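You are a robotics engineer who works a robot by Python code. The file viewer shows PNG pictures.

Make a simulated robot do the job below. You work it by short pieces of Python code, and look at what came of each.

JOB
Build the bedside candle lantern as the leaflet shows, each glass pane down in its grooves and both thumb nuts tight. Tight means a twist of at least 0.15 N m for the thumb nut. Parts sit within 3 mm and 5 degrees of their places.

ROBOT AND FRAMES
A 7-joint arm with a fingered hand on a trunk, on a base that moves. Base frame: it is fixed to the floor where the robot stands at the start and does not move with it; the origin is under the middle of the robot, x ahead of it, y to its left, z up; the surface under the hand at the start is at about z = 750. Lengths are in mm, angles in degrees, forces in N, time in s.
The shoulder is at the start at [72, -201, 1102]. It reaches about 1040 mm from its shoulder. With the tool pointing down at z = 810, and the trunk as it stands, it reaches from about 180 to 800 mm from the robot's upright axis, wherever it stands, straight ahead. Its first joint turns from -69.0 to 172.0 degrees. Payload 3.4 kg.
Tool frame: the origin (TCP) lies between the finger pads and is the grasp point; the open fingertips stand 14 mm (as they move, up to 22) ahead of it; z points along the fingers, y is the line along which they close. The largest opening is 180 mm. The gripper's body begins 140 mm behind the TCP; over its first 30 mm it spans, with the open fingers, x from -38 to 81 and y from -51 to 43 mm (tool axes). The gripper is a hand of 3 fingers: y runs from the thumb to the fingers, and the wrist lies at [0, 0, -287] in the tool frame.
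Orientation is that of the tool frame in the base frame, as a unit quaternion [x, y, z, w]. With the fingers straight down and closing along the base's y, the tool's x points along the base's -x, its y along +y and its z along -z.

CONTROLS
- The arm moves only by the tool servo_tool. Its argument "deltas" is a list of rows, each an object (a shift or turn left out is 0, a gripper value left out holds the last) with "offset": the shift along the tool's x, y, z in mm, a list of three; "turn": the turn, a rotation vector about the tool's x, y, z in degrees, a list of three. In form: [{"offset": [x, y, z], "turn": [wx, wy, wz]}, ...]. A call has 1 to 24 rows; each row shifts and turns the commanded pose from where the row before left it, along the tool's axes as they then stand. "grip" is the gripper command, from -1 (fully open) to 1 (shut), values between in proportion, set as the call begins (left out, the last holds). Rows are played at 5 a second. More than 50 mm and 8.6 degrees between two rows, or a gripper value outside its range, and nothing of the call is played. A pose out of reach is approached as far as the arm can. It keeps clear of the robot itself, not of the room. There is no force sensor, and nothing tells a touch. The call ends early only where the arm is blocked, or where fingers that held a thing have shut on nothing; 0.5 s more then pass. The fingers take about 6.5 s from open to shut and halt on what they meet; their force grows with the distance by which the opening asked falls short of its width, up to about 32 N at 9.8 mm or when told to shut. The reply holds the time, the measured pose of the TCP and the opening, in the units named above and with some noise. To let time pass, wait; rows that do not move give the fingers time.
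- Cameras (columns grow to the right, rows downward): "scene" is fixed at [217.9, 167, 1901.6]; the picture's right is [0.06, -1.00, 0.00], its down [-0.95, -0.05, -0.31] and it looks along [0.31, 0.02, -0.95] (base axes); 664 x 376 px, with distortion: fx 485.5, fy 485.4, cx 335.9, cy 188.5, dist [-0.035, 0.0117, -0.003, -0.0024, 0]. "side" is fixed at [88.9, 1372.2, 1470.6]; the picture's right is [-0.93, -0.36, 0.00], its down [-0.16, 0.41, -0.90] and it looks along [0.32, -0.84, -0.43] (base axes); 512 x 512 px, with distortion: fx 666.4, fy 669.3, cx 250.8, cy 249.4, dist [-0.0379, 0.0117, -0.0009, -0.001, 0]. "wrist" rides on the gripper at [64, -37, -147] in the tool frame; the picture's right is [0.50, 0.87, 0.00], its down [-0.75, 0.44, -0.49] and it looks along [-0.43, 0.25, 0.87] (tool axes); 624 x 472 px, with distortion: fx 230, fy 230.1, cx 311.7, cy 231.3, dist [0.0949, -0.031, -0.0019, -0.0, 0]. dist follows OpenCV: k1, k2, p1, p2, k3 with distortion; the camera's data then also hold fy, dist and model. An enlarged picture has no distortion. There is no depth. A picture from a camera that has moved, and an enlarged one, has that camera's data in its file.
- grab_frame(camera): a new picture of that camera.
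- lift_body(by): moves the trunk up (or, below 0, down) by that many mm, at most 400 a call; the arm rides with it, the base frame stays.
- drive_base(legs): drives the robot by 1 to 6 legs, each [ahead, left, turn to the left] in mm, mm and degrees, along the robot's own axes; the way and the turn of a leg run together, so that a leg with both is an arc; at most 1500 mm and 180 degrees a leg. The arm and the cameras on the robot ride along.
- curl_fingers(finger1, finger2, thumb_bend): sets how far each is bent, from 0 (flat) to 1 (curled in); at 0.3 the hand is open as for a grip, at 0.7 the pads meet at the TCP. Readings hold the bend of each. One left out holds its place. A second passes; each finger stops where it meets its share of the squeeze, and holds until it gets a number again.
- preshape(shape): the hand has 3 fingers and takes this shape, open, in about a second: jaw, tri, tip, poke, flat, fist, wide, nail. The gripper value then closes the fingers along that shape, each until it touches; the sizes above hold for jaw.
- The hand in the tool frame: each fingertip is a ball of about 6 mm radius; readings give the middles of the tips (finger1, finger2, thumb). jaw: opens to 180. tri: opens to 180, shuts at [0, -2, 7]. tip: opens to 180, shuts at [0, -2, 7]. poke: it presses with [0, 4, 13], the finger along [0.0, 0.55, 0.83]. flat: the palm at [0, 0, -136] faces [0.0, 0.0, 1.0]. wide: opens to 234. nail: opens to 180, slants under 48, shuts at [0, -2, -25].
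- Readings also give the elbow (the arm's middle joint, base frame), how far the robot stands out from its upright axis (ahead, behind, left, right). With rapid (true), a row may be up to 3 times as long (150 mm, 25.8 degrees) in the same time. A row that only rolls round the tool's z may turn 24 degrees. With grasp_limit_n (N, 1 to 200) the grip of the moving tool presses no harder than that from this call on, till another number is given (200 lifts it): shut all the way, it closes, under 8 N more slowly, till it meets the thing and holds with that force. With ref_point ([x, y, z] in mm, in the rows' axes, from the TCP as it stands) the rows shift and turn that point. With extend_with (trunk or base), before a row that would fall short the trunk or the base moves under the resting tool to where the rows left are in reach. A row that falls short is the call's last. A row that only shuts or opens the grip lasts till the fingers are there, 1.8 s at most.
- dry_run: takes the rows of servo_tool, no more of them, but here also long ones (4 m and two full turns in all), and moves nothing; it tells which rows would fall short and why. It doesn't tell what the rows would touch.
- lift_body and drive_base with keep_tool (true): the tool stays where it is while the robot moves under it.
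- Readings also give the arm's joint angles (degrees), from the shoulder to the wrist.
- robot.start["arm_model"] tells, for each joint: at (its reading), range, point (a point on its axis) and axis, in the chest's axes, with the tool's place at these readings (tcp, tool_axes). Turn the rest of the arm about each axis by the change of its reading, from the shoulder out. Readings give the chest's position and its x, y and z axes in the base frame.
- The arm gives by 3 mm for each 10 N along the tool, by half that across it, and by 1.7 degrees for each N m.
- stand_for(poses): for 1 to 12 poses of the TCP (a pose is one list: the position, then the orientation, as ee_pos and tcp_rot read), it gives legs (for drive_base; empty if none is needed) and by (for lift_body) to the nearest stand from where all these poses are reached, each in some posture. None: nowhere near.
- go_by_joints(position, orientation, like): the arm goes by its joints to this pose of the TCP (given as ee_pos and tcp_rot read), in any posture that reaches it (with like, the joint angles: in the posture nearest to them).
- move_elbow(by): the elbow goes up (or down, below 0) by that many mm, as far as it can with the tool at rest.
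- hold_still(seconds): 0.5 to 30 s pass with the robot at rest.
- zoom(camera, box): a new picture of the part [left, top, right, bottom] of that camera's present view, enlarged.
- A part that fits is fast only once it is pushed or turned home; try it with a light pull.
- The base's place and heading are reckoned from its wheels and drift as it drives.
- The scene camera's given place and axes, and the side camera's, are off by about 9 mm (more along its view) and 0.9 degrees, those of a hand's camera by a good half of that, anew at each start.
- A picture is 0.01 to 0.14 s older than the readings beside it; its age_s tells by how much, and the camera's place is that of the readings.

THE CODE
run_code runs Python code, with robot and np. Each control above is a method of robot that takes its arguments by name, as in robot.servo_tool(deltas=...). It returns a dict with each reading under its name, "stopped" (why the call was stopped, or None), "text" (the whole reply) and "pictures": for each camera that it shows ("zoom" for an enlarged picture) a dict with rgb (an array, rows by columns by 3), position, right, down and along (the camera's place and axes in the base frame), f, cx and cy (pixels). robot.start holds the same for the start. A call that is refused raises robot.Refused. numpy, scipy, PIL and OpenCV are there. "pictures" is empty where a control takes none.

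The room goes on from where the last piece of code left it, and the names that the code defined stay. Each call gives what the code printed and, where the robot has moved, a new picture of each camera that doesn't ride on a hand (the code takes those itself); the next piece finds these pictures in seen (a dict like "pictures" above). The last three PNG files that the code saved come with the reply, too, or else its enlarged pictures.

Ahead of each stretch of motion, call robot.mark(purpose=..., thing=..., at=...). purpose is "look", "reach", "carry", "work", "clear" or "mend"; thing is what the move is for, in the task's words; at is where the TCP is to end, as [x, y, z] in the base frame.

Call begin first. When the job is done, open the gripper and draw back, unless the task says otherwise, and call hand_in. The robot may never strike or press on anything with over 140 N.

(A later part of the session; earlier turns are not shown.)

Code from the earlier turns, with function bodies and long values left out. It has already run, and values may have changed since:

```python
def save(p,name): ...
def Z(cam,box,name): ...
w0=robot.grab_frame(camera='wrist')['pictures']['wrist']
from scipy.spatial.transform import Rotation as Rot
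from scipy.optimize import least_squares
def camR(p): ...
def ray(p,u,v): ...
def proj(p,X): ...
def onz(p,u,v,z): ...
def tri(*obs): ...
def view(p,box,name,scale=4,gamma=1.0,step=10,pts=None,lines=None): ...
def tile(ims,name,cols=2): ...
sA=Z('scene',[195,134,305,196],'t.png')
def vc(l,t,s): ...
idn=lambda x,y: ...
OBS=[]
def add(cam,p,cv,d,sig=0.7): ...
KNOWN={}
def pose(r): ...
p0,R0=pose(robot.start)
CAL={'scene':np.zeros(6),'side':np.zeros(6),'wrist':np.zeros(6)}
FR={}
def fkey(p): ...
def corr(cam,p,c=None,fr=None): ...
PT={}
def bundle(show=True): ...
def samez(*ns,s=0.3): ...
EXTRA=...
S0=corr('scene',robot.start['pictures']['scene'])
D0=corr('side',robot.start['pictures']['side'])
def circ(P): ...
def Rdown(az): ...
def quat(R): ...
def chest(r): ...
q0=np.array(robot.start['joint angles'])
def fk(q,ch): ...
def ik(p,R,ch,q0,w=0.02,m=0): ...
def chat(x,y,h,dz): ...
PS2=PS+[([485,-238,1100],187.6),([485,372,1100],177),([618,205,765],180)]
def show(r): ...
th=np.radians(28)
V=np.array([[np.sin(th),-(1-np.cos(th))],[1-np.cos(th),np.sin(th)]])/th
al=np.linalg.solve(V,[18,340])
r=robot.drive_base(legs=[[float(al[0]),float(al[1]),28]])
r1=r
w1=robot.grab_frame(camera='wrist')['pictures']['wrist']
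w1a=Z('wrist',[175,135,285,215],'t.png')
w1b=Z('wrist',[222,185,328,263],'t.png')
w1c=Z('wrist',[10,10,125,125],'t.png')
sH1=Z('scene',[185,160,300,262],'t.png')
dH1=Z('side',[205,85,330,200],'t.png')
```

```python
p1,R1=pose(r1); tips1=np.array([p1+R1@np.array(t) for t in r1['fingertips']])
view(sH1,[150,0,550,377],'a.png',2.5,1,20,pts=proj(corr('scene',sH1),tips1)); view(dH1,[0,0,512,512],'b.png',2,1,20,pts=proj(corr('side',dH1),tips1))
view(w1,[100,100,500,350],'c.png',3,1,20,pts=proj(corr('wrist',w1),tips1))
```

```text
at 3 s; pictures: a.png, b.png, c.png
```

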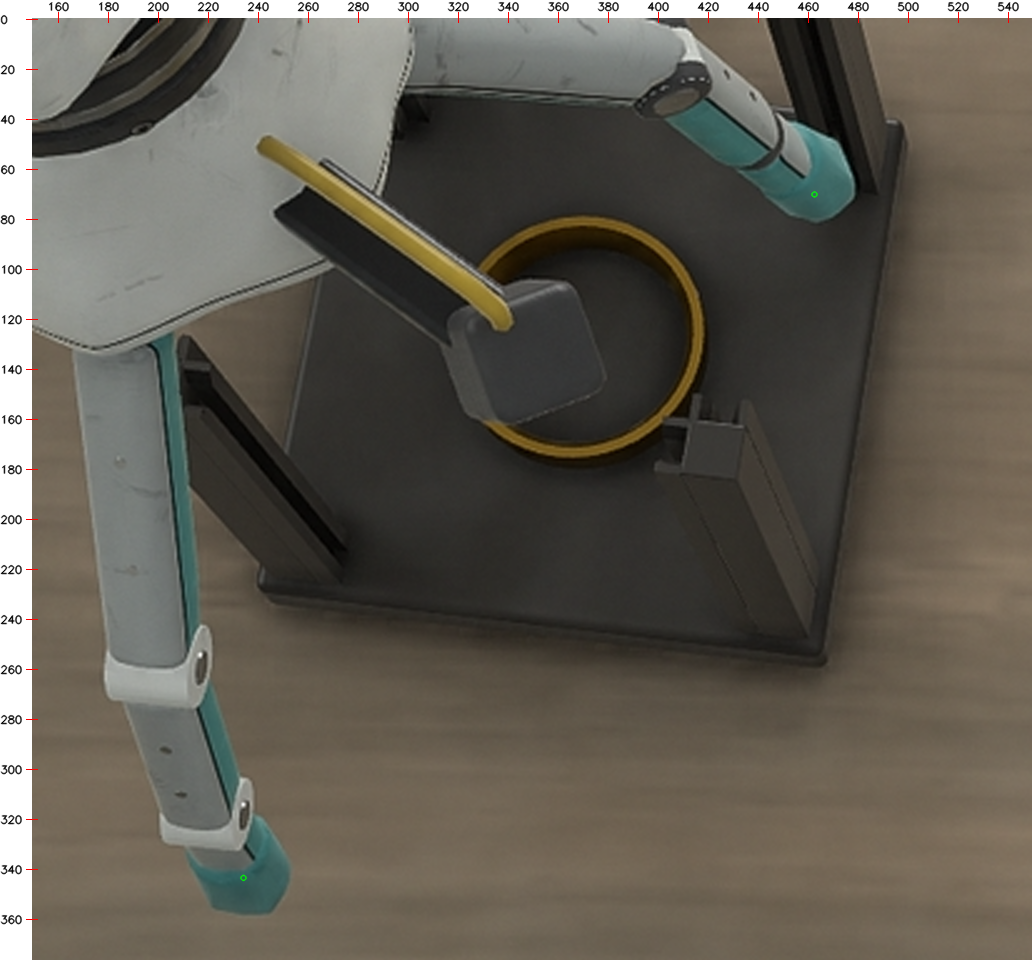

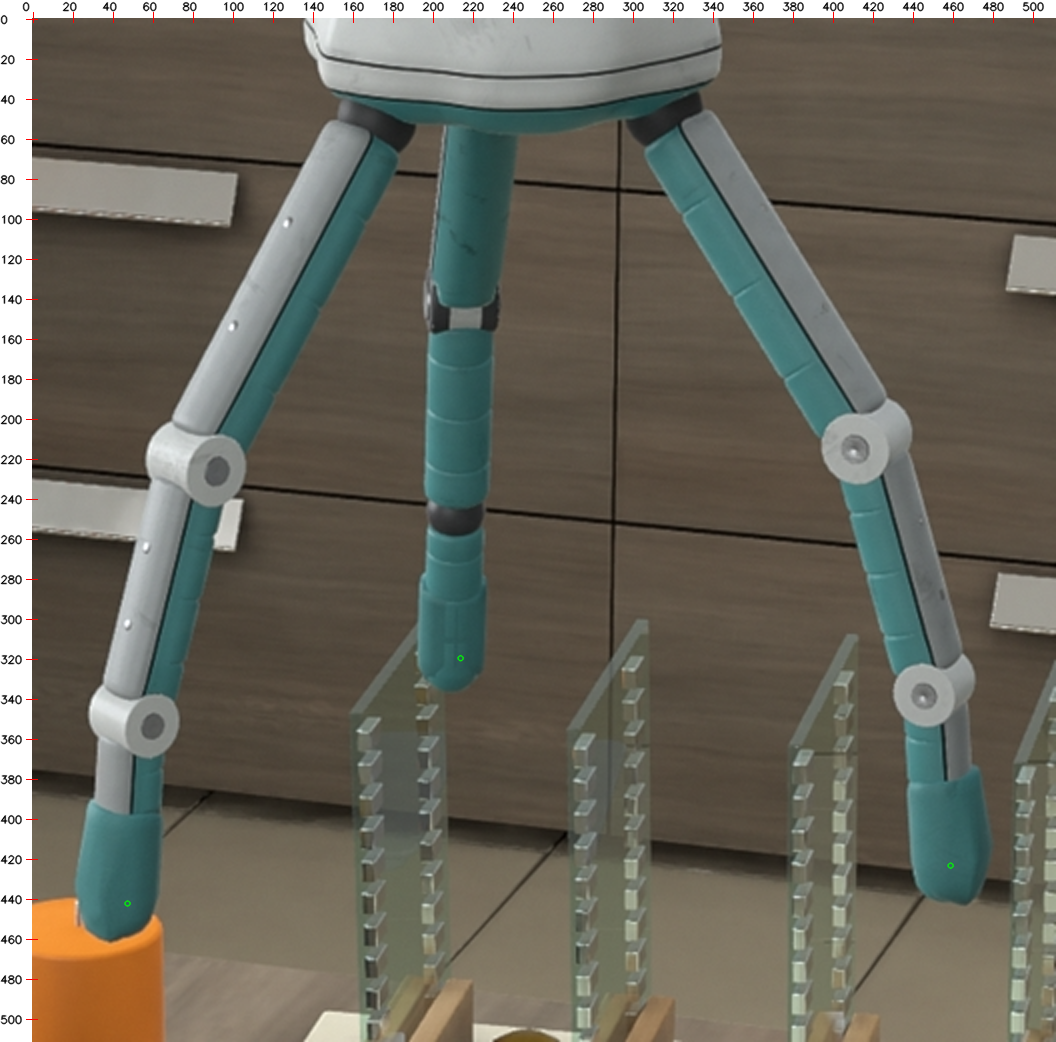

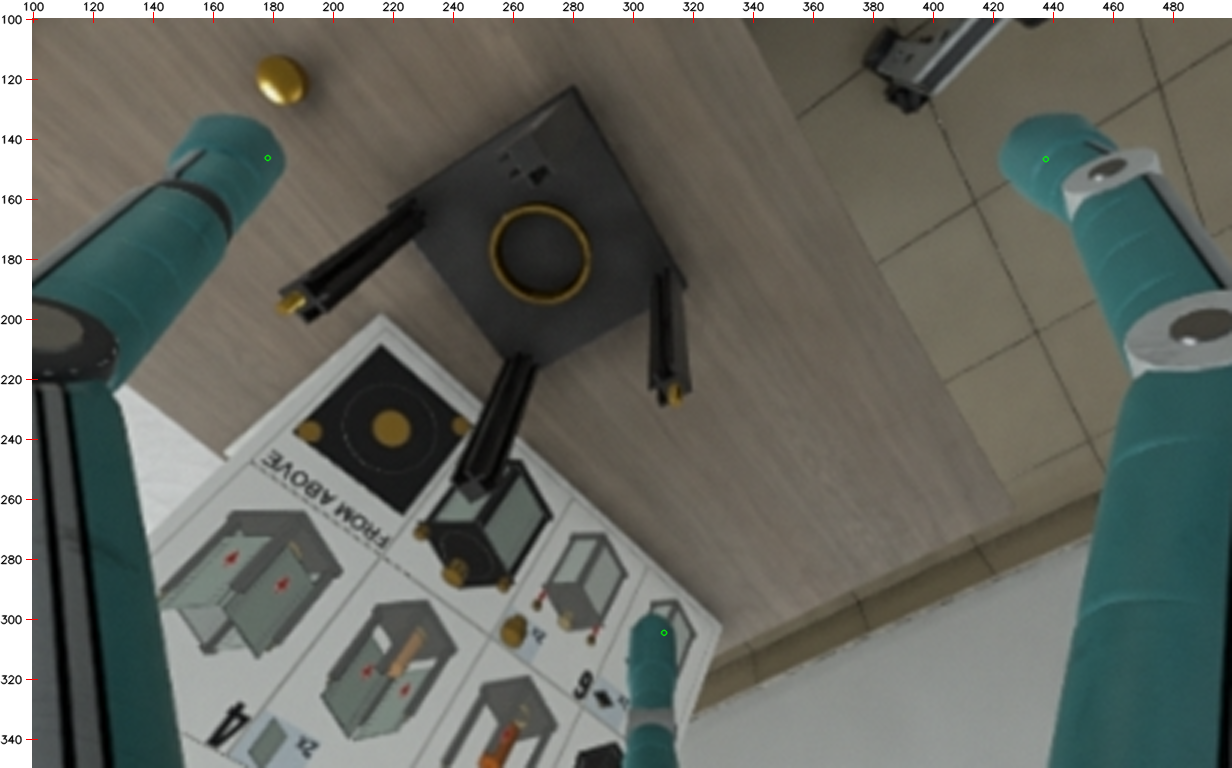

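```python
add('wrist',w1a,vc(0,0,2.4),dict(SA=(141,891),FRo=(124,812),FRi=(302,857),NRo=(1273,73),NRi=(1239,268)))
add('wrist',w1b,vc(0,100,2.4),dict(SB=(1339,403),NLo=(1415,348),NLi=(1258,313),FLo=(366,880),FLi=(386,764)))
add('wrist',w1c,vc(100,0,2),dict(R2=(609,874),R3=(741,150),H2=(659.5,168.5)))
add('scene',sA,vc(0,0,2),dict(FRo=(1056,184)))
add('side',dH1,vc(0,0,2),dict(f2_1=(118,903),f1_1=(952,867),th_1=(451,660)),3)
add('scene',sH1,vc(150,0,2.5),dict(th_1=(818,187),f1_1=(244,879)),3)
add('wrist',w1,vc(100,100,3),dict(th_1=(248,156),f1_1=(1037,156),f2_1=(652,636)),1.2)
for k,t in zip(('f1_1','f2_1','th_1'),tips1): KNOWN[k]=(t,0.8)
OLDF={fkey(w0)}; OLDP={'f1_0','f2_0','th_0'}; ODO=np.zeros(3)
def bundle(show=True):
    global ODO
    names=sorted({o[0] for o in OBS}); frs=sorted({fkey(o[2]) for o in OBS if o[1]=='wrist'})
    X0=[]
    for n in names:
        X0.append(KNOWN[n][0] if n in KNOWN else PT[n] if n in PT else tri(*[(corr(o[1],o[2]),o[3],o[4]) for o in OBS if o[0]==n])[0])
    x0=np.r_[CAL['scene'],CAL['side'],CAL['wrist'],np.zeros(6*len(frs)),np.ravel(X0),ODO]
    ci=np.array([['scene','side','wrist'].index(o[1]) for o in OBS]); ni=np.array([names.index(o[0]) for o in OBS])
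    fi=np.array([frs.index(fkey(o[2])) if o[1]=='wrist' else len(frs) for o in OBS]); old=np.array([o[1]=='wrist' and fkey(o[2]) in OLDF for o in OBS])
    Rs=np.array([camR(o[2]) for o in OBS]); Ps=np.array([o[2]['position'] for o in OBS],float)
    D=np.array([camR(o[2]).T@ray(o[2],o[3],o[4])[1] for o in OBS]); xy=D[:,:2]/D[:,2:]; w=np.array([o[2]['f']/o[5] for o in OBS])
    def un(x): return x[:18].reshape(3,6),x[18:18+6*len(frs)].reshape(-1,6),x[18+6*len(frs):-3].reshape(-1,3)
    def res(x):
        C,F,X=un(x); c=C[ci]+np.vstack([F,np.zeros(6)])[fi]; od=x[-3:]
        Xo=Rot.from_euler('z',od[2],degrees=True).apply(X-[20,335,0])+[20+od[0],335+od[1],0]
        l=np.einsum('nji,nj->ni',Rs,np.where(old[:,None],Xo[ni],X[ni])-Ps)-c[:,:3]; l=Rot.from_rotvec(np.radians(c[:,3:])).inv().apply(l)
        r=[((l[:,:2]/l[:,2:]-xy)*w[:,None]).ravel(),(C[:2]/[6,6,9,.6,.6,.6]).ravel(),C[2]/[3,3,5,.3,.3,.3],(F/[.3,.3,.3,.08,.08,.08]).ravel(),od/[5,5,.6]]
        P=dict(zip(names,X))
        for i,n in enumerate(names):
            if n in KNOWN: r.append(((Xo[i] if n in OLDP else X[i])-KNOWN[n][0])/KNOWN[n][1])
        for e in EXTRA: r.append(np.atleast_1d(e(P)))
        return np.concatenate(r)
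    s=least_squares(res,x0,loss='soft_l1',f_scale=2); C,F,X=un(s.x); ODO=s.x[-3:]
    for k,c in zip(('scene','side','wrist'),C): CAL[k]=c
    FR.clear(); FR.update(dict(zip(frs,F))); PT.update(dict(zip(names,X)))
    rr=res(s.x)[:2*len(OBS)].reshape(-1,2); sd=np.sqrt(np.diag(np.linalg.inv(s.jac.T@s.jac)))
    print('CAL',CAL,'\nsd',un(sd)[0],'\nrms',np.sqrt((rr**2).mean()),'odo',ODO,'\nframes',F)
    for o,e in zip(OBS,rr):
        if np.abs(e).max()>2.5: print('  out',o[0],o[1],e)
    if show:
        for n,x,d in zip(names,X,un(sd)[2]):
            if show is True or n in show: print(n,x,d)
EXTRA[0]=samez('FLo','NRo','NLo','FRi','NRi','NLi','FLi','FRo',s=0.1)
bundle()
print(R1.T@(w1['position']-p1),R0.T@(w0['position']-p0)); print(np.round(R1.T@camR(w1),4).tolist(),np.round(R0.T@camR(w0),4).tolist()); print(w1['position'],w1a['position'],w1c['position'])
```

```text
CAL {'scene': array([-0.2 , -2.35,  1.18, -0.35,  0.87, -0.21]), 'side': array([ 0.19, -3.59, 10.38, -0.22,  0.29,  0.34]), 'wrist': array([ 2.29,  0.92, -2.5 ,  0.13,  0.63,  0.27])} 
sd [[1.91 1.94 3.46 0.11 0.11 0.17]
 [3.3  1.69 5.08 0.07 0.16 0.11]
 [0.75 0.67 0.93 0.1  0.12 0.16]] 
rms 0.5717657848250238 odo [-0.83 -2.53  0.37] 
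frames [[-0.07  0.12 -0.16 -0.    0.02  0.04]
 [ 0.09 -0.11  0.15  0.01  0.01 -0.02]]
  out NRi side [-3.75 -1.79]
FLi [608.91 423.92 931.67] [1.04 0.93 1.03]
FLo [621.79 435.52 931.67] [1.09 0.97 1.03]
FRi [602.18 308.52 931.69] [0.99 0.85 1.02]
FRo [613.42 295.31 931.67] [1.04 0.88 1.03]
H1 [795.14 -24.5  757.68] [2.08 2.06 1.76]
H2 [629.97  48.78 769.99] [1.46 1.59 1.63]
MC [ 742.65 -280.82  759.52] [2.49 3.01 1.88]
NLi [493.38 430.82 931.67] [0.74 0.79 1.03]
NLo [481.6  443.66 931.7 ] [0.73 0.81 1.02]
NRi [486.46 315.25 931.65] [0.69 0.69 1.03]
NRo [473.35 303.62 931.64] [0.68 0.69 1.02]
P1a [ 682.17 -152.37  916.5 ] [2.   2.35 1.17]
P1b [ 696.61 -264.65  916.38] [2.3  2.79 1.19]
P2a [ 613.33 -161.09  916.45] [1.88 2.32 1.16]
P2b [ 627.63 -273.34  916.53] [2.2  2.77 1.19]
P3a [ 544.25 -170.12  916.45] [1.8  2.32 1.16]
P3b [ 558.63 -282.03  916.49] [2.13 2.78 1.18]
P4a [ 475.18 -178.75  916.33] [1.77 2.33 1.15]
P4b [ 489.77 -290.69  916.43] [2.11 2.8  1.18]
R1 [810.89 -31.62 756.28] [2.15 2.11 1.77]
R2 [755.53 110.87 759.31] [1.75 1.59 1.71]
R3 [614.28  55.76 770.74] [1.41 1.55 1.62]
R4 [669.31 -86.24 767.98] [1.84 2.1  1.69]
SA [607.59 301.94 947.82] [1.   0.86 1.  ]
SB [487.52 437.04 947.92] [0.72 0.79 0.98]
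TC [ 902.28 -328.67  750.96] [3.04 3.35 2.02]
f1_0 [ 310.16 -120.99 1087.  ] [1.8  2.33 0.72]
f1_1 [ 353.2   363.68 1087.16] [0.65 0.65 0.69]
f2_0 [ 476.24 -122.11 1086.43] [1.78 2.3  0.71]
f2_1 [ 501.3   438.21 1086.49] [0.69 0.71 0.69]
th_0 [ 392.31 -265.69 1086.35] [1.95 2.39 0.74]
th_1 [ 492.31  272.54 1086.86] [0.66 0.65 0.7 ]
wb [ 768.01 -131.84  841.65] [2.17 2.37 1.47]
wt [ 767.82 -131.59  849.77] [2.17 2.36 1.44]
[  64.05  -37.61 -148.89] [  64.7   -37.9  -147.88]
[[0.5007, -0.7532, -0.4266], [0.8656, 0.4349, 0.2481], [-0.0013, -0.4935, 0.8698]] [[0.4989, -0.7543, -0.4268], [0.8667, 0.4343, 0.2455], [0.0002, -0.4924, 0.8704]]
[ 408.9  295.9 1242.3] [ 408.9  295.9 1242.3] [ 408.9  295.9 1242.3]
at 3 s; pictures: none, as the robot has not moved
```

```python
from scipy.spatial.transform import Slerp
CMD=[p1.copy(),Rdown(116.9)]; LOG=[]
def G(w): return float(np.clip(1-w/90.,-1,1))
def plan(pts,R=None,v=46,acc=16,rad=60,rot=(0,1),vend=None,wmax=8.2):
    P=[CMD[0]]+[np.array(p,float) for p in pts]; R=CMD[1] if R is None else R
    rads=rad if np.ndim(rad) else [rad]*len(P)
    C=[P[0]]
    for i in range(1,len(P)-1):
        a,b=P[i-1]-P[i],P[i+1]-P[i]; la,lb=np.linalg.norm(a),np.linalg.norm(b)
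        A=P[i]+a/la*min(rads[i-1],la*(1 if i==1 else .5)); B=P[i]+b/lb*min(rads[i-1],lb*(1 if i==len(P)-2 else .5))
        C+=[(1-t)**2*A+2*t*(1-t)*P[i]+t*t*B for t in np.linspace(0,1,20)]
    C=np.array(C+[P[-1]]); s=np.r_[0,np.cumsum(np.linalg.norm(np.diff(C,axis=0),axis=1)+1e-9)]
    u=np.linspace(0,1,600); X=np.c_[[np.interp(u*s[-1],s,C[:,k]) for k in range(3)]].T
    rv=Rot.from_matrix(CMD[1].T@R).as_rotvec(); ang=np.degrees(np.linalg.norm(rv))
    fr=np.clip((u-rot[0])/(rot[1]-rot[0]),0,1)
    e=np.r_[0,np.cumsum(np.maximum(np.linalg.norm(np.diff(X,axis=0),axis=1),np.diff(fr)*ang/wmax*v)+1e-9)]
    n=1
    while True:
        k=np.arange(n); st=np.minimum(v,np.minimum((k+.7)*acc,(n-1-k)*acc+(vend or .5*acc)))
        if st.sum()>=e[-1]: break
        n+=1
    uu=np.interp(np.cumsum(st)/st.sum()*e[-1],e,u)
    return [(np.array([np.interp(x,u,X[:,k]) for k in range(3)]),CMD[1]@Rot.from_rotvec(rv*np.interp(x,u,fr)).as_matrix()) for x in uu]
def torows(poses):
    p,R=CMD; rows=[]
    for q,S in poses:
        rows.append({'offset':(R.T@(q-p)).tolist(),'turn':np.degrees(Rot.from_matrix(R.T@S).as_rotvec()).tolist()}); p,R=q,S
    return rows
def play(poses,quiet=False,**kw):
    global r
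    for i in range(0,len(poses),24):
        r=robot.servo_tool(deltas=torows(poses[i:i+24]),**kw); CMD[:]=[x.copy() for x in poses[i:i+24][-1]]
        p,R=pose(r); LOG.append((CMD[0].copy(),CMD[1].copy(),{k:v for k,v in r.items() if k!='pictures'}))
        if not quiet or r['stopped']:
            show(r); print('  meas-cmd',p-CMD[0],np.degrees(Rot.from_matrix(R@CMD[1].T).as_rotvec()))
        if r['stopped']: print(r['text']); raise RuntimeError('stopped')
    return r
def dry(poses): print(robot.dry_run(deltas=torows(poses[:24]))['text'][:600])
def W(name='t.png'):
    p=robot.grab_frame(camera='wrist')['pictures']['wrist']; save(p,name); return p
def Zat(cam,X,k=6,name='t.png'):
    p=corr(cam,robot.grab_frame(camera=cam)['pictures'][cam]); u,v=proj(p,X).mean(0); h,w=p['rgb'].shape[:2]
    a,b=w/k/2,h/k/2; u=np.clip(u,a,w-a); v=np.clip(v,b,h-b)
    return Z(cam,[int(round(u-a)),int(round(v-b)),int(round(u+a)),int(round(v+b))],name)
ps=plan([[768,-132,1010],[768,-132,885]],Rdown(160),rad=110); print(len(ps)); dry(ps)
```

```text
18
every row is in reach
fingertips at the last pose, as now bent (base frame): [[692.0, -193.0, 878.0], [749.0, -37.0, 878.0], [856.0, -164.0, 878.0]]
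at 3 s; pictures: scene, side
```

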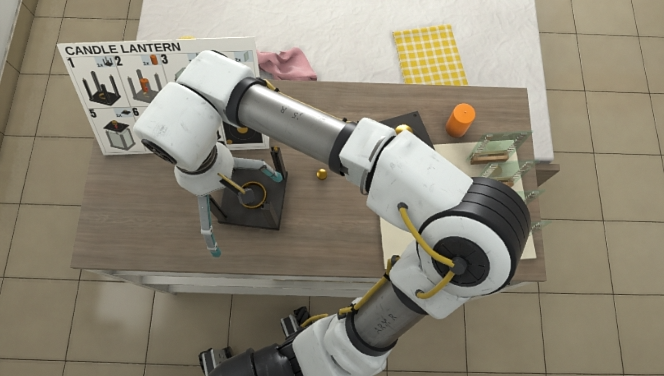

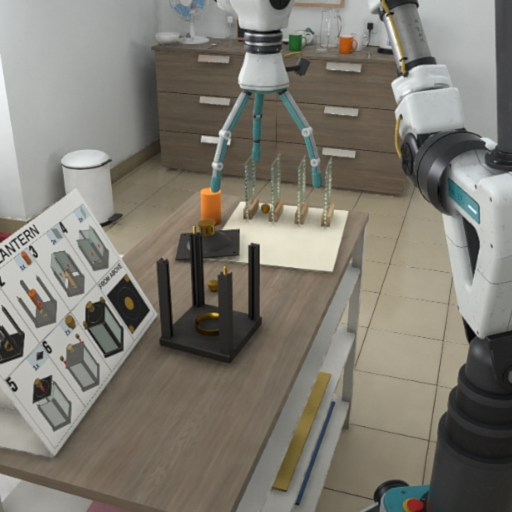

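```python
robot.mark(purpose='reach',thing='candle',at=[768,-132,825])
ps=plan([[768,-132,1020],[768,-132,938]],Rdown(160),rad=90)
r=play(ps,grip=G(80)); r2=r
w2=W('a.png'); p2,R2=pose(r); print(R2.T@(w2['position']-p2),np.round(R2.T@camR(w2),4).tolist())
```

```text
t 6.8 pos [ 770.4 -133.8  939.9] az 159.80 ztilt [-0.09 -0.07] grip 79.6 stopped None
  q [-10.7, 109.9, 5.8, 48.3, -65.9, 90.5, 10.3] tips [[40.4, 23.1, 8.0], [-40.3, 23.3, 8.1], [0.2, -45.8, 8.1]] base [19.5, 333.3, 27.0] chest [72.8, 349.4, 1105.3]
  meas-cmd [ 2.4 -1.8  1.9] [-0.07  0.09 -0.2 ]
[  65.6   -37.95 -147.04] [[0.4988, -0.7547, -0.4261], [0.8667, 0.434, 0.246], [-0.0008, -0.492, 0.8706]]
at 7 s; pictures: scene, side, a.png
```

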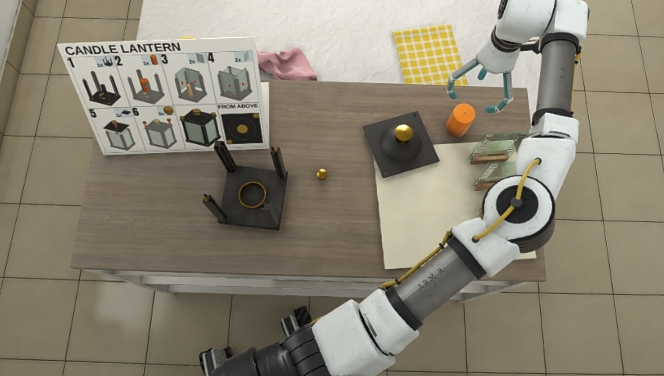

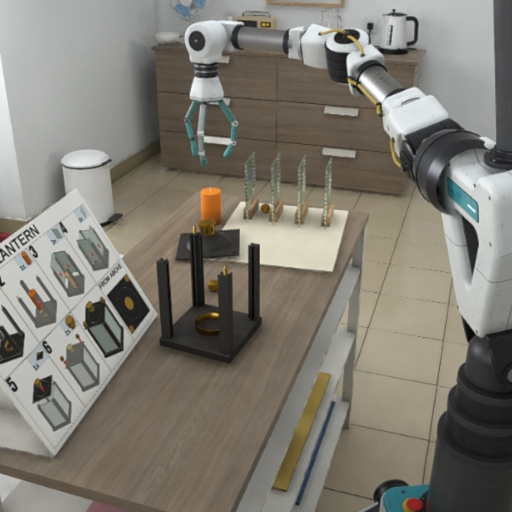

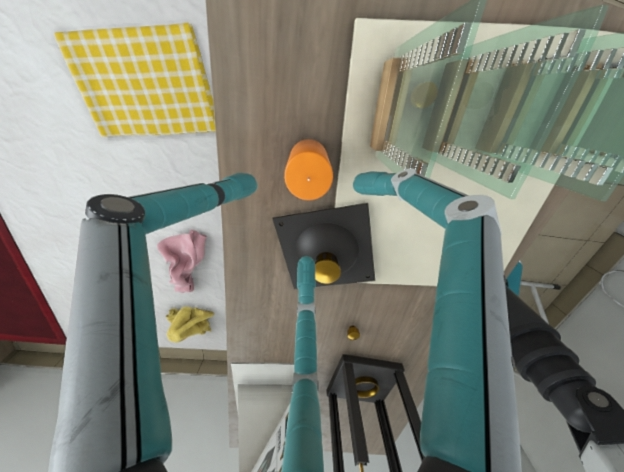

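```python
w2a=Z('wrist',[250,160,390,295],'t.png'); w2b=Z('wrist',[425,0,624,210],'t.png'); w2c=Z('wrist',[315,394,419,472],'t.png')
def pp(cam,p,ns): return proj(corr(cam,p),[PT[n] for n in ns])
view(w2a,[100,0,580,472],'a.png',2.4,0.6,20,pts=pp('wrist',w2a,['wt','wb','R1','R2','R3','R4','H1','H2']))
view(w2b,[60,0,600,472],'b.png',2.4,1,20,pts=pp('wrist',w2b,['P1a','P1b','P2a','P2b','P3a']))
view(w2c,[200,350,400,472],'c.png',4,0.6,20,pts=pp('wrist',w2c,['SA','FRo']))
```

```text
at 7 s; pictures: a.png, b.png, c.png
```

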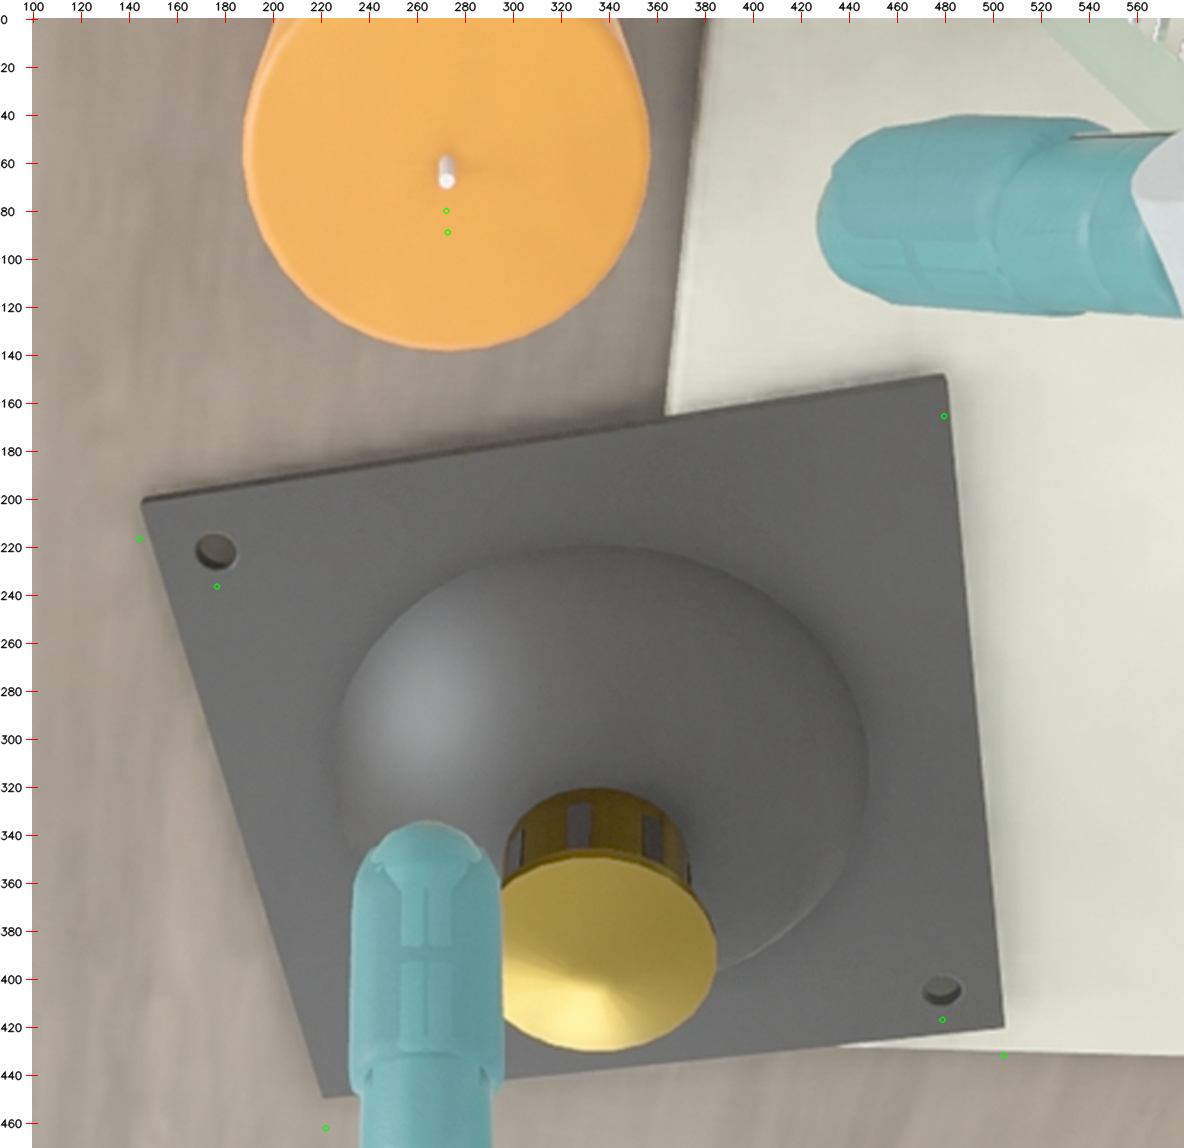

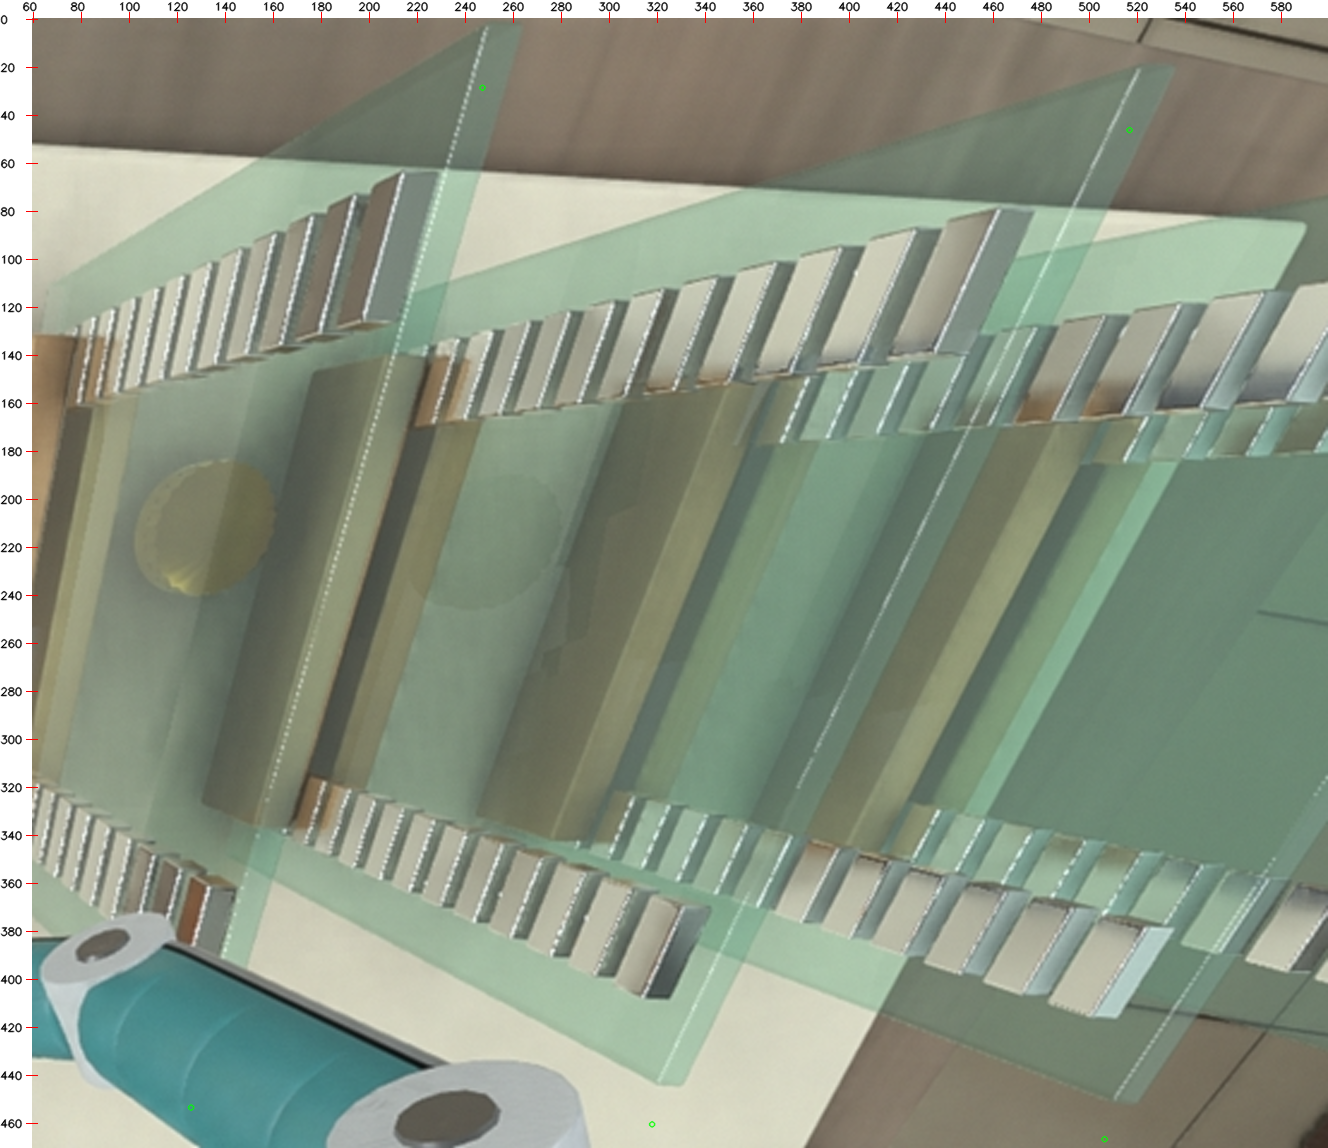

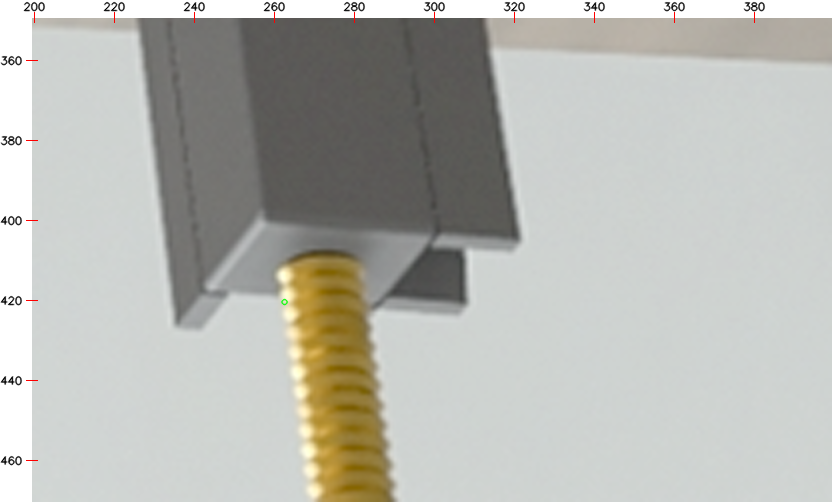

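```python
add('wrist',w2a,vc(100,0,2.4),dict(wt=(447,181),wb=(446,161),R1=(141,504),R2=(323,1099),R3=(1005,1027),R4=(947,379),H1=(216,552),H2=(942,990)))
add('wrist',w2b,vc(60,0,2.4),dict(P1b=(489,24),P2b=(1142,64),P2a=(659,1084),P3a=(1114,1101)),1.0)
add('wrist',w2c,vc(200,350,4),dict(FRo=(263,219)),1.0)
bundle()
```

```text
CAL {'scene': array([ 0.68, -3.33, -6.15, -0.42,  0.93, -0.08]), 'side': array([-3.34, -2.26,  1.06, -0.21,  0.45,  0.36]), 'wrist': array([ 2.07,  1.26, -4.04,  0.15,  0.59,  0.33])} 
sd [[1.7  1.59 1.41 0.09 0.09 0.08]
 [1.64 1.32 2.52 0.05 0.07 0.07]
 [0.74 0.65 0.72 0.07 0.08 0.09]] 
rms 0.5785065920341943 odo [0.21 1.26 0.45] 
frames [[-0.08  0.06 -0.12  0.04  0.03  0.04]
 [ 0.12 -0.2   0.3   0.05  0.04  0.06]
 [-0.02  0.14 -0.17 -0.09 -0.04 -0.08]]
  out NRi side [-3.84 -1.57]
FLi [610.52 423.95 929.85] [0.65 0.62 0.75]
FLo [623.53 435.62 929.84] [0.65 0.62 0.75]
FRi [603.49 307.54 929.86] [0.6  0.55 0.75]
FRo [614.88 294.2  929.83] [0.6  0.55 0.75]
H1 [797.06 -28.97 754.28] [0.79 0.72 0.92]
H2 [630.72  45.27 766.73] [0.72 0.67 0.85]
MC [ 743.47 -287.4   756.27] [1.07 1.12 1.05]
NLi [494.01 431.24 929.85] [0.61 0.66 0.75]
NLo [482.16 444.22 929.88] [0.62 0.68 0.75]
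NRi [486.77 314.61 929.83] [0.6  0.59 0.75]
NRo [473.51 302.9  929.83] [0.6  0.6  0.75]
P1a [ 682.93 -157.59  914.69] [0.89 0.82 0.77]
P1b [ 697.25 -270.65  914.58] [0.92 0.84 0.78]
P2a [ 613.4  -166.29  914.72] [0.87 0.76 0.75]
P2b [ 627.77 -279.55  914.67] [0.98 0.85 0.77]
P3a [ 543.74 -175.21  914.74] [0.92 0.79 0.75]
P3b [ 558.04 -288.15  914.73] [1.04 0.91 0.78]
P4a [ 474.11 -183.73  914.6 ] [0.96 0.85 0.76]
P4b [ 488.56 -296.72  914.7 ] [1.1  0.94 0.78]
R1 [812.76 -36.18 752.9 ] [0.81 0.73 0.93]
R2 [757.55 107.65 755.83] [0.72 0.65 0.9 ]
R3 [614.8   52.39 767.62] [0.72 0.67 0.85]
R4 [669.96 -91.1  764.72] [0.81 0.73 0.88]
SA [608.94 300.89 946.15] [0.61 0.54 0.77]
SB [488.13 437.51 946.27] [0.61 0.66 0.75]
TC [ 904.38 -336.14  747.49] [1.22 1.32 1.18]
f1_0 [ 308.27 -125.15 1086.96] [1.17 1.12 0.72]
f1_1 [ 352.8   363.75 1087.13] [0.67 0.65 0.68]
f2_0 [ 474.83 -126.46 1086.4 ] [1.13 1.12 0.71]
f2_1 [ 501.68  438.36 1086.41] [0.73 0.7  0.69]
th_0 [ 390.35 -270.01 1086.38] [1.2  1.18 0.73]
th_1 [ 492.48  271.95 1086.9 ] [0.65 0.62 0.7 ]
wb [ 769.52 -137.12  839.05] [0.81 0.74 0.84]
wt [ 769.36 -136.9   847.22] [0.8  0.73 0.83]
at 7 s; pictures: none, as the robot has not moved
```

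```python
print(r2['pictures'].keys())
MP=np.array([64.4,-37.3,-147.4]); MR=Rot.from_matrix([[0.5,-0.754,-0.4262],[0.866,0.4352,0.2461],[0,-0.4922,0.8705]]).as_matrix()
def campose(w):
    R=camR(w)@MR.T; return np.array(w['position'])-R@MP,R
def best(r,w):
    a,A=pose(r); b,B=campose(w); return (a+b)/2,Rot.from_matrix([A,B]).mean(weights=[1,1.5]).as_matrix()
def anchor(r,w): CMD[:]=best(r,w)
anchor(r2,w2); print(CMD[0])
r=play(plan([[769.5,-137,880],[769.5,-137,824]],Rdown(160),v=30,acc=12,rad=20))
w3=W('a.png'); print(best(r,w3)[0])
w3a=Zat('wrist',PT['wb'],3); view(w3a,[0,0,624,472],'b.png',1.5,1,40,pts=pp('wrist',w3a,['wt','wb']))
```

```text
dict_keys([])
[ 770.5  -134.49  939.71]
t 8.8 pos [ 769.1 -135.2  821.1] az 160.30 ztilt [0. 0.] grip 79.6 stopped None
  q [-18.0, 103.1, 6.5, 53.2, -67.3, 79.3, 11.8] tips [[40.4, 23.1, 8.0], [-40.3, 23.3, 8.1], [0.2, -45.8, 8.1]] base [19.4, 333.3, 27.0] chest [72.9, 349.4, 1104.8]
  meas-cmd [-0.4  1.8 -2.9] [ 0.  -0.   0.3]
[ 768.4  -135.42  821.67]
at 9 s; pictures: scene, side, a.png, t.png, b.png
```

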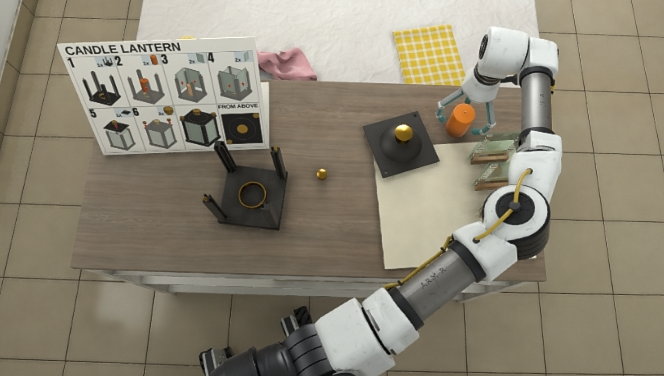

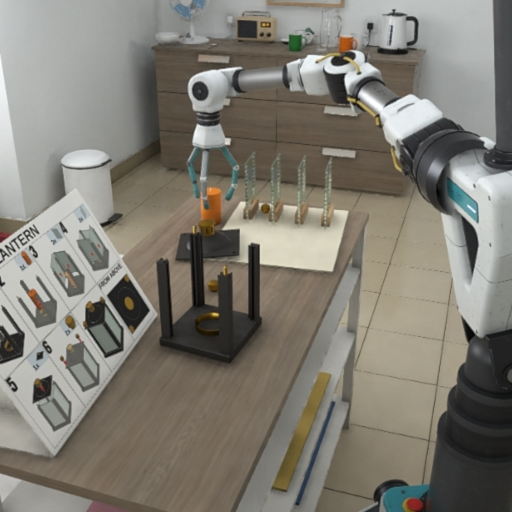

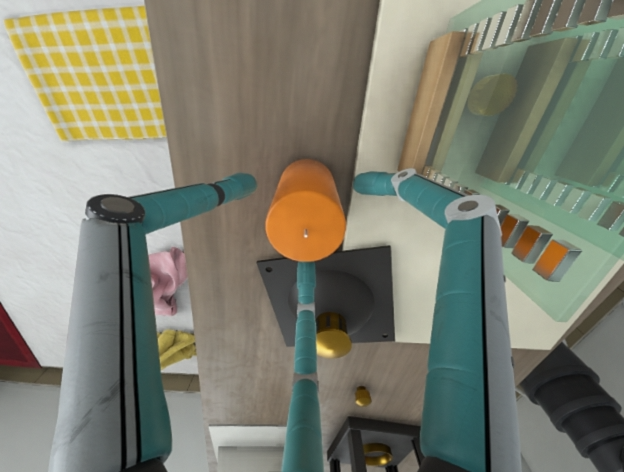

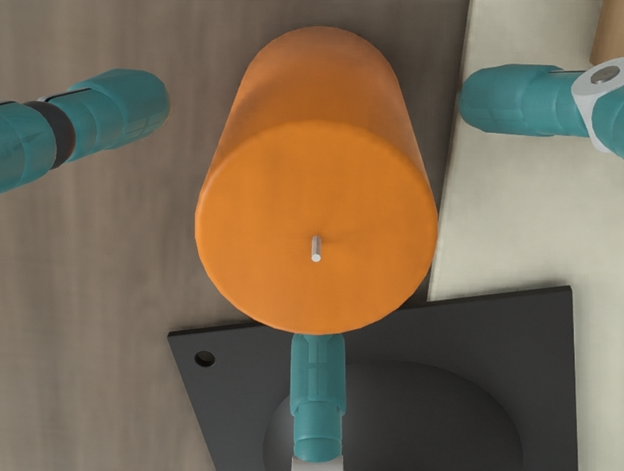

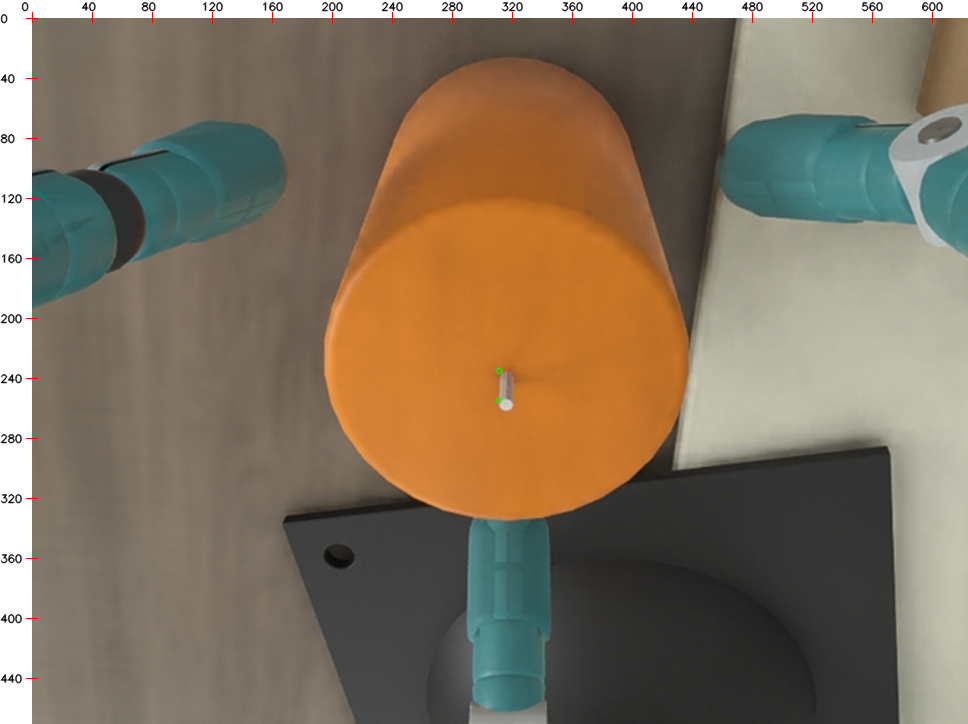

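```python
r3=r
pa,Ra=best(r2,w2); pc,Rc=LOG[0][:2]; CMD[:]=[pc+Rc@Ra.T@(CMD[0]-pa),Rc@Ra.T@CMD[1]]; LOG[1]=(CMD[0].copy(),CMD[1].copy(),LOG[1][2]); print(CMD[0])
add('wrist',w3a,vc(0,0,1.5),dict(wt=(506,405),wb=(506.5,376),R1=(283,522),H1=(339,556),R4=(889,452)))
w3b=Z('wrist',[440,40,560,140],'t.png'); w3c=Z('wrist',[500,250,624,345],'t.png')
def grip(g,n=1,**kw): return play([(CMD[0].copy(),CMD[1].copy())]*n,grip=g,**kw)
r=grip(1,grasp_limit_n=16)
w4=W('t.png'); w4a=Zat('wrist',PT['wb'],3); d4=Zat('side',[770,-137,830],5)
tile([view(w4a,[0,0,624,472],None,1,1,40,pts=pp('wrist',w4a,['wt','wb'])),view(d4,[0,0,512,512],None,1,1,40),view(w3b,[0,0,624,472],None,1,1,40),view(w3c,[0,0,624,472],None,1,1,40,pts=pp('wrist',w3c,['P1a']))],'t.png')
```

```text
[ 767.25 -134.36  822.28]
t 10.4 pos [ 769.5 -135.2  820.6] az 160.30 ztilt [0. 0.] grip 47.1 stopped None
  q [-18.2, 103.2, 6.6, 53.1, -67.2, 79.3, 11.7] tips [[26.6, 15.9, 7.3], [-25.8, 15.2, 7.6], [0.3, -28.7, 7.0]] base [19.4, 333.3, 27.0] chest [73.1, 349.4, 1104.8]
  meas-cmd [ 2.25 -0.84 -1.68] [-0.08  0.12  0.05]
at 10 s; pictures: scene, side, t.png
```

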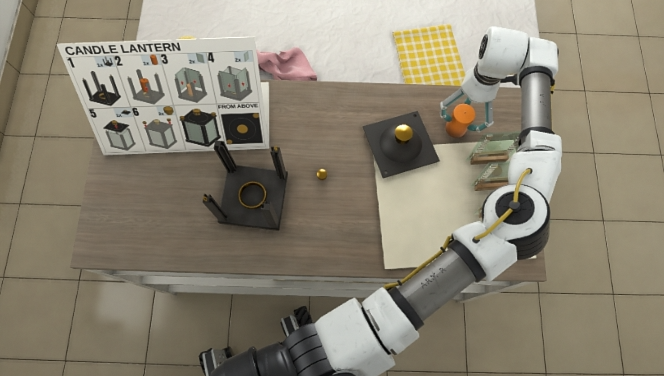

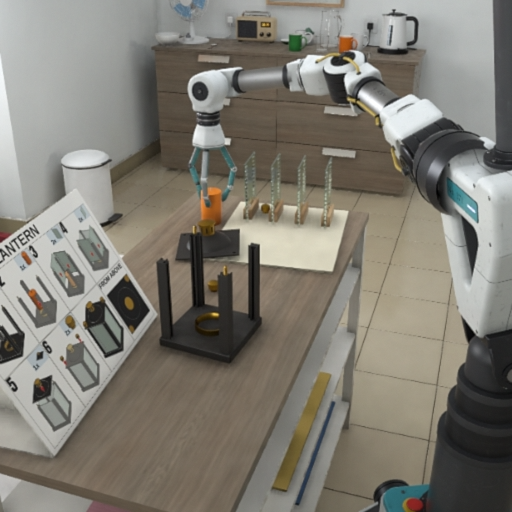

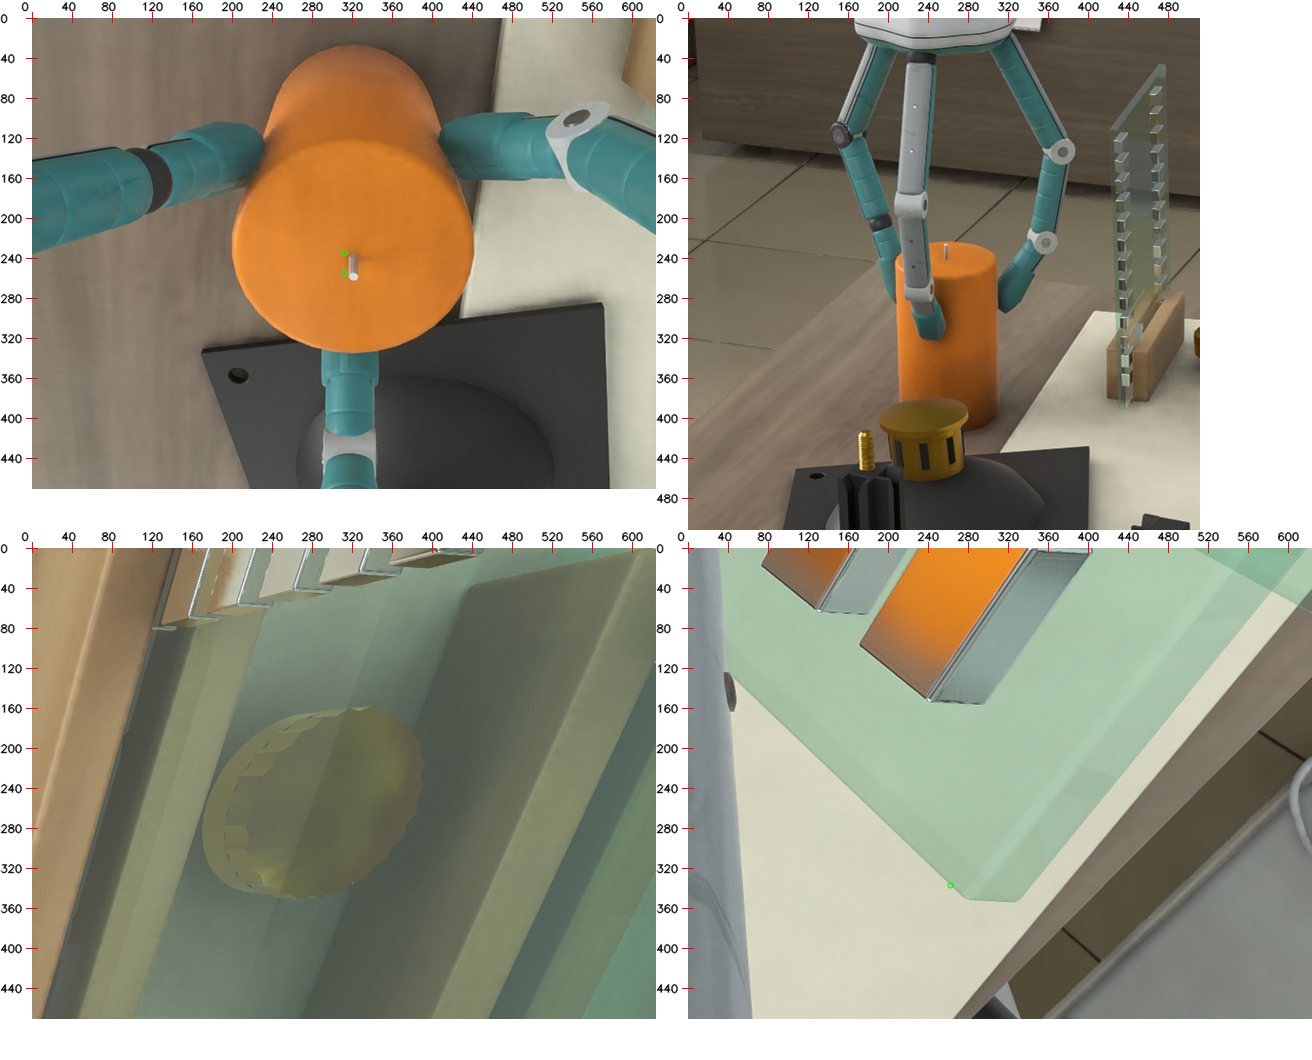

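```python
add('wrist',w3c,idn,dict(P1a=(281,351)),1.5)
r4=r
robot.mark(purpose='carry',thing='candle',at=[548.5,369.2,840])
ps=plan([[767.3,-134.4,960],[590,270,1048],[548.5,369.2,1048],[548.5,369.2,960]],Rdown(177),rad=[90,40,45],rot=(.1,.85)); print(len(ps)); dry(ps)
r=play(ps); r5=r
w5=W('a.png'); print(best(r,w5)[0])
```

```text
19
every row is in reach
fingertips at the last pose, as now bent (base frame): [[529.0, 344.0, 954.0], [533.0, 397.0, 954.0], [575.0, 368.0, 954.0]]
t 15.4 pos [545.6 372.7 961.2] az 176.92 ztilt [0. 0.] grip 47.4 stopped None
  q [-21.6, 136.7, 35.0, 109.5, -55.0, 72.8, 70.9] tips [[27.1, 16.0, 8.0], [-25.2, 15.7, 6.3], [0.0, -27.7, 8.0]] base [19.4, 333.3, 27.0] chest [72.4, 351.4, 1105.7]
  meas-cmd [-2.9  3.5  1.2] [ 0.   -0.   -0.08]
[545.5  371.48 960.98]
at 15 s; pictures: scene, side, a.png
```

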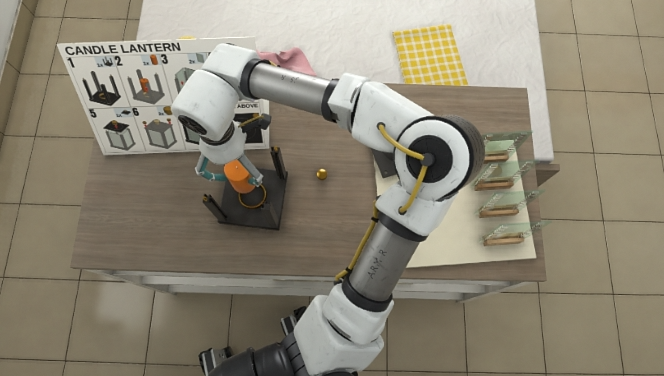

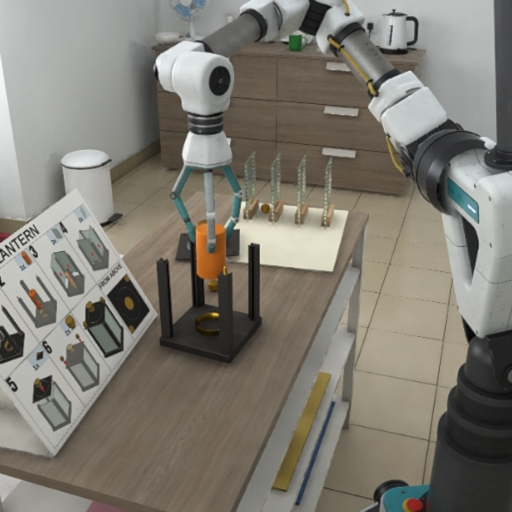

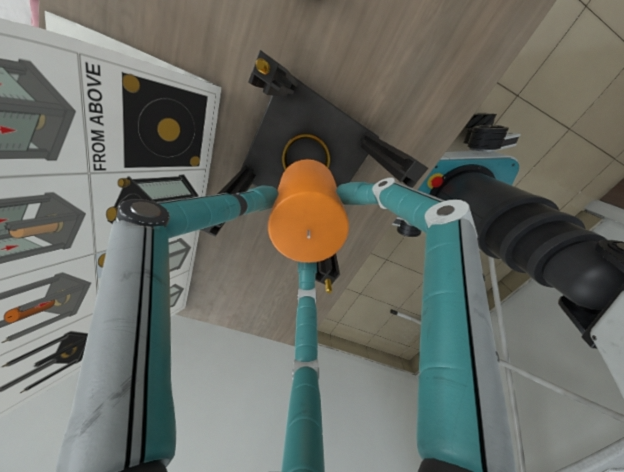

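```python
w5a=Zat('wrist',PT['FRi']); w5b=Zat('wrist',PT['NRi']); w5c=Zat('wrist',[PT['NLi'],[545,372,980]]); d5=Zat('side',[548,370,900],4); s5=Zat('scene',[548,370,900],5)
fr_=['SA','SB','FRo','FRi','NRo','NRi','NLo','NLi','FLo','FLi']
def around(p,uv,h,scale,gamma=.6,**kw):
    l=int(np.clip(round(uv[0]-h),0,p['rgb'].shape[1]-2*h)); t=int(np.clip(round(uv[1]-h),0,p['rgb'].shape[0]-2*h)); return view(p,[l,t,l+2*h,t+2*h],None,scale,gamma,20,**kw),(l,t)
TILES={}
def crops(items,name,h=80,scale=3,cols=3,gamma=.6,marks=None,lines=None):
    ims=[];inf=[]
    for cam,p,X in items:
        q=corr(cam,p); im,(l,t)=around(p,proj(q,X).mean(0),h,scale,gamma,pts=None if marks is None else proj(q,marks),lines=None if lines is None else [proj(q,L) for L in lines]); ims.append(im); inf.append((cam,p,l,t))
    tile(ims,name,cols); TILES[name]=(inf,scale,cols,ims[0].shape[:2])
def pick(name,x,y):
    inf,s,cols,(h,w)=TILES[name]; k=int(y//h)*cols+int(x//w); cam,p,l,t=inf[k]; return (cam,p)+vc(l,t,s)(x%w,y%h)
def addp(name,lst,sig=0.8):
    for n,x,y in lst: OBS.append((n,)+pick(name,x,y)+(sig,))
def cp(name,x,y):
    cam,p,u,v=pick(name,x,y); return corr(cam,p),u,v
crops([('wrist',w5a,[PT['SA'],PT['FRi'],PT['FRo']]),('wrist',w5b,[PT['NRi'],PT['NRo']]),('wrist',w5c,[PT['SB'],PT['NLi']])],'a.png',h=120,scale=2,marks=[PT[n] for n in fr_])
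def ring(c,rad,R=np.eye(3)): t=np.linspace(0,2*np.pi,60); return np.array(c)+np.c_[rad*np.cos(t),rad*np.sin(t),0*t]@R.T
pb=best(r5,w5)[0]; Ls=[ring(pb+[0,0,18],26),ring(pb+[0,0,-72],26),ring([548.5,369.2,782],29.5)]
view(d5,[100,50,400,512],'b.png',2.4,1,20,lines=[proj(corr('side',d5),L) for L in Ls]); view(s5,[150,0,520,377],'c.png',2.8,1,20,lines=[proj(corr('scene',s5),L) for L in Ls])
```

```text
at 15 s; pictures: a.png, b.png, c.png
```

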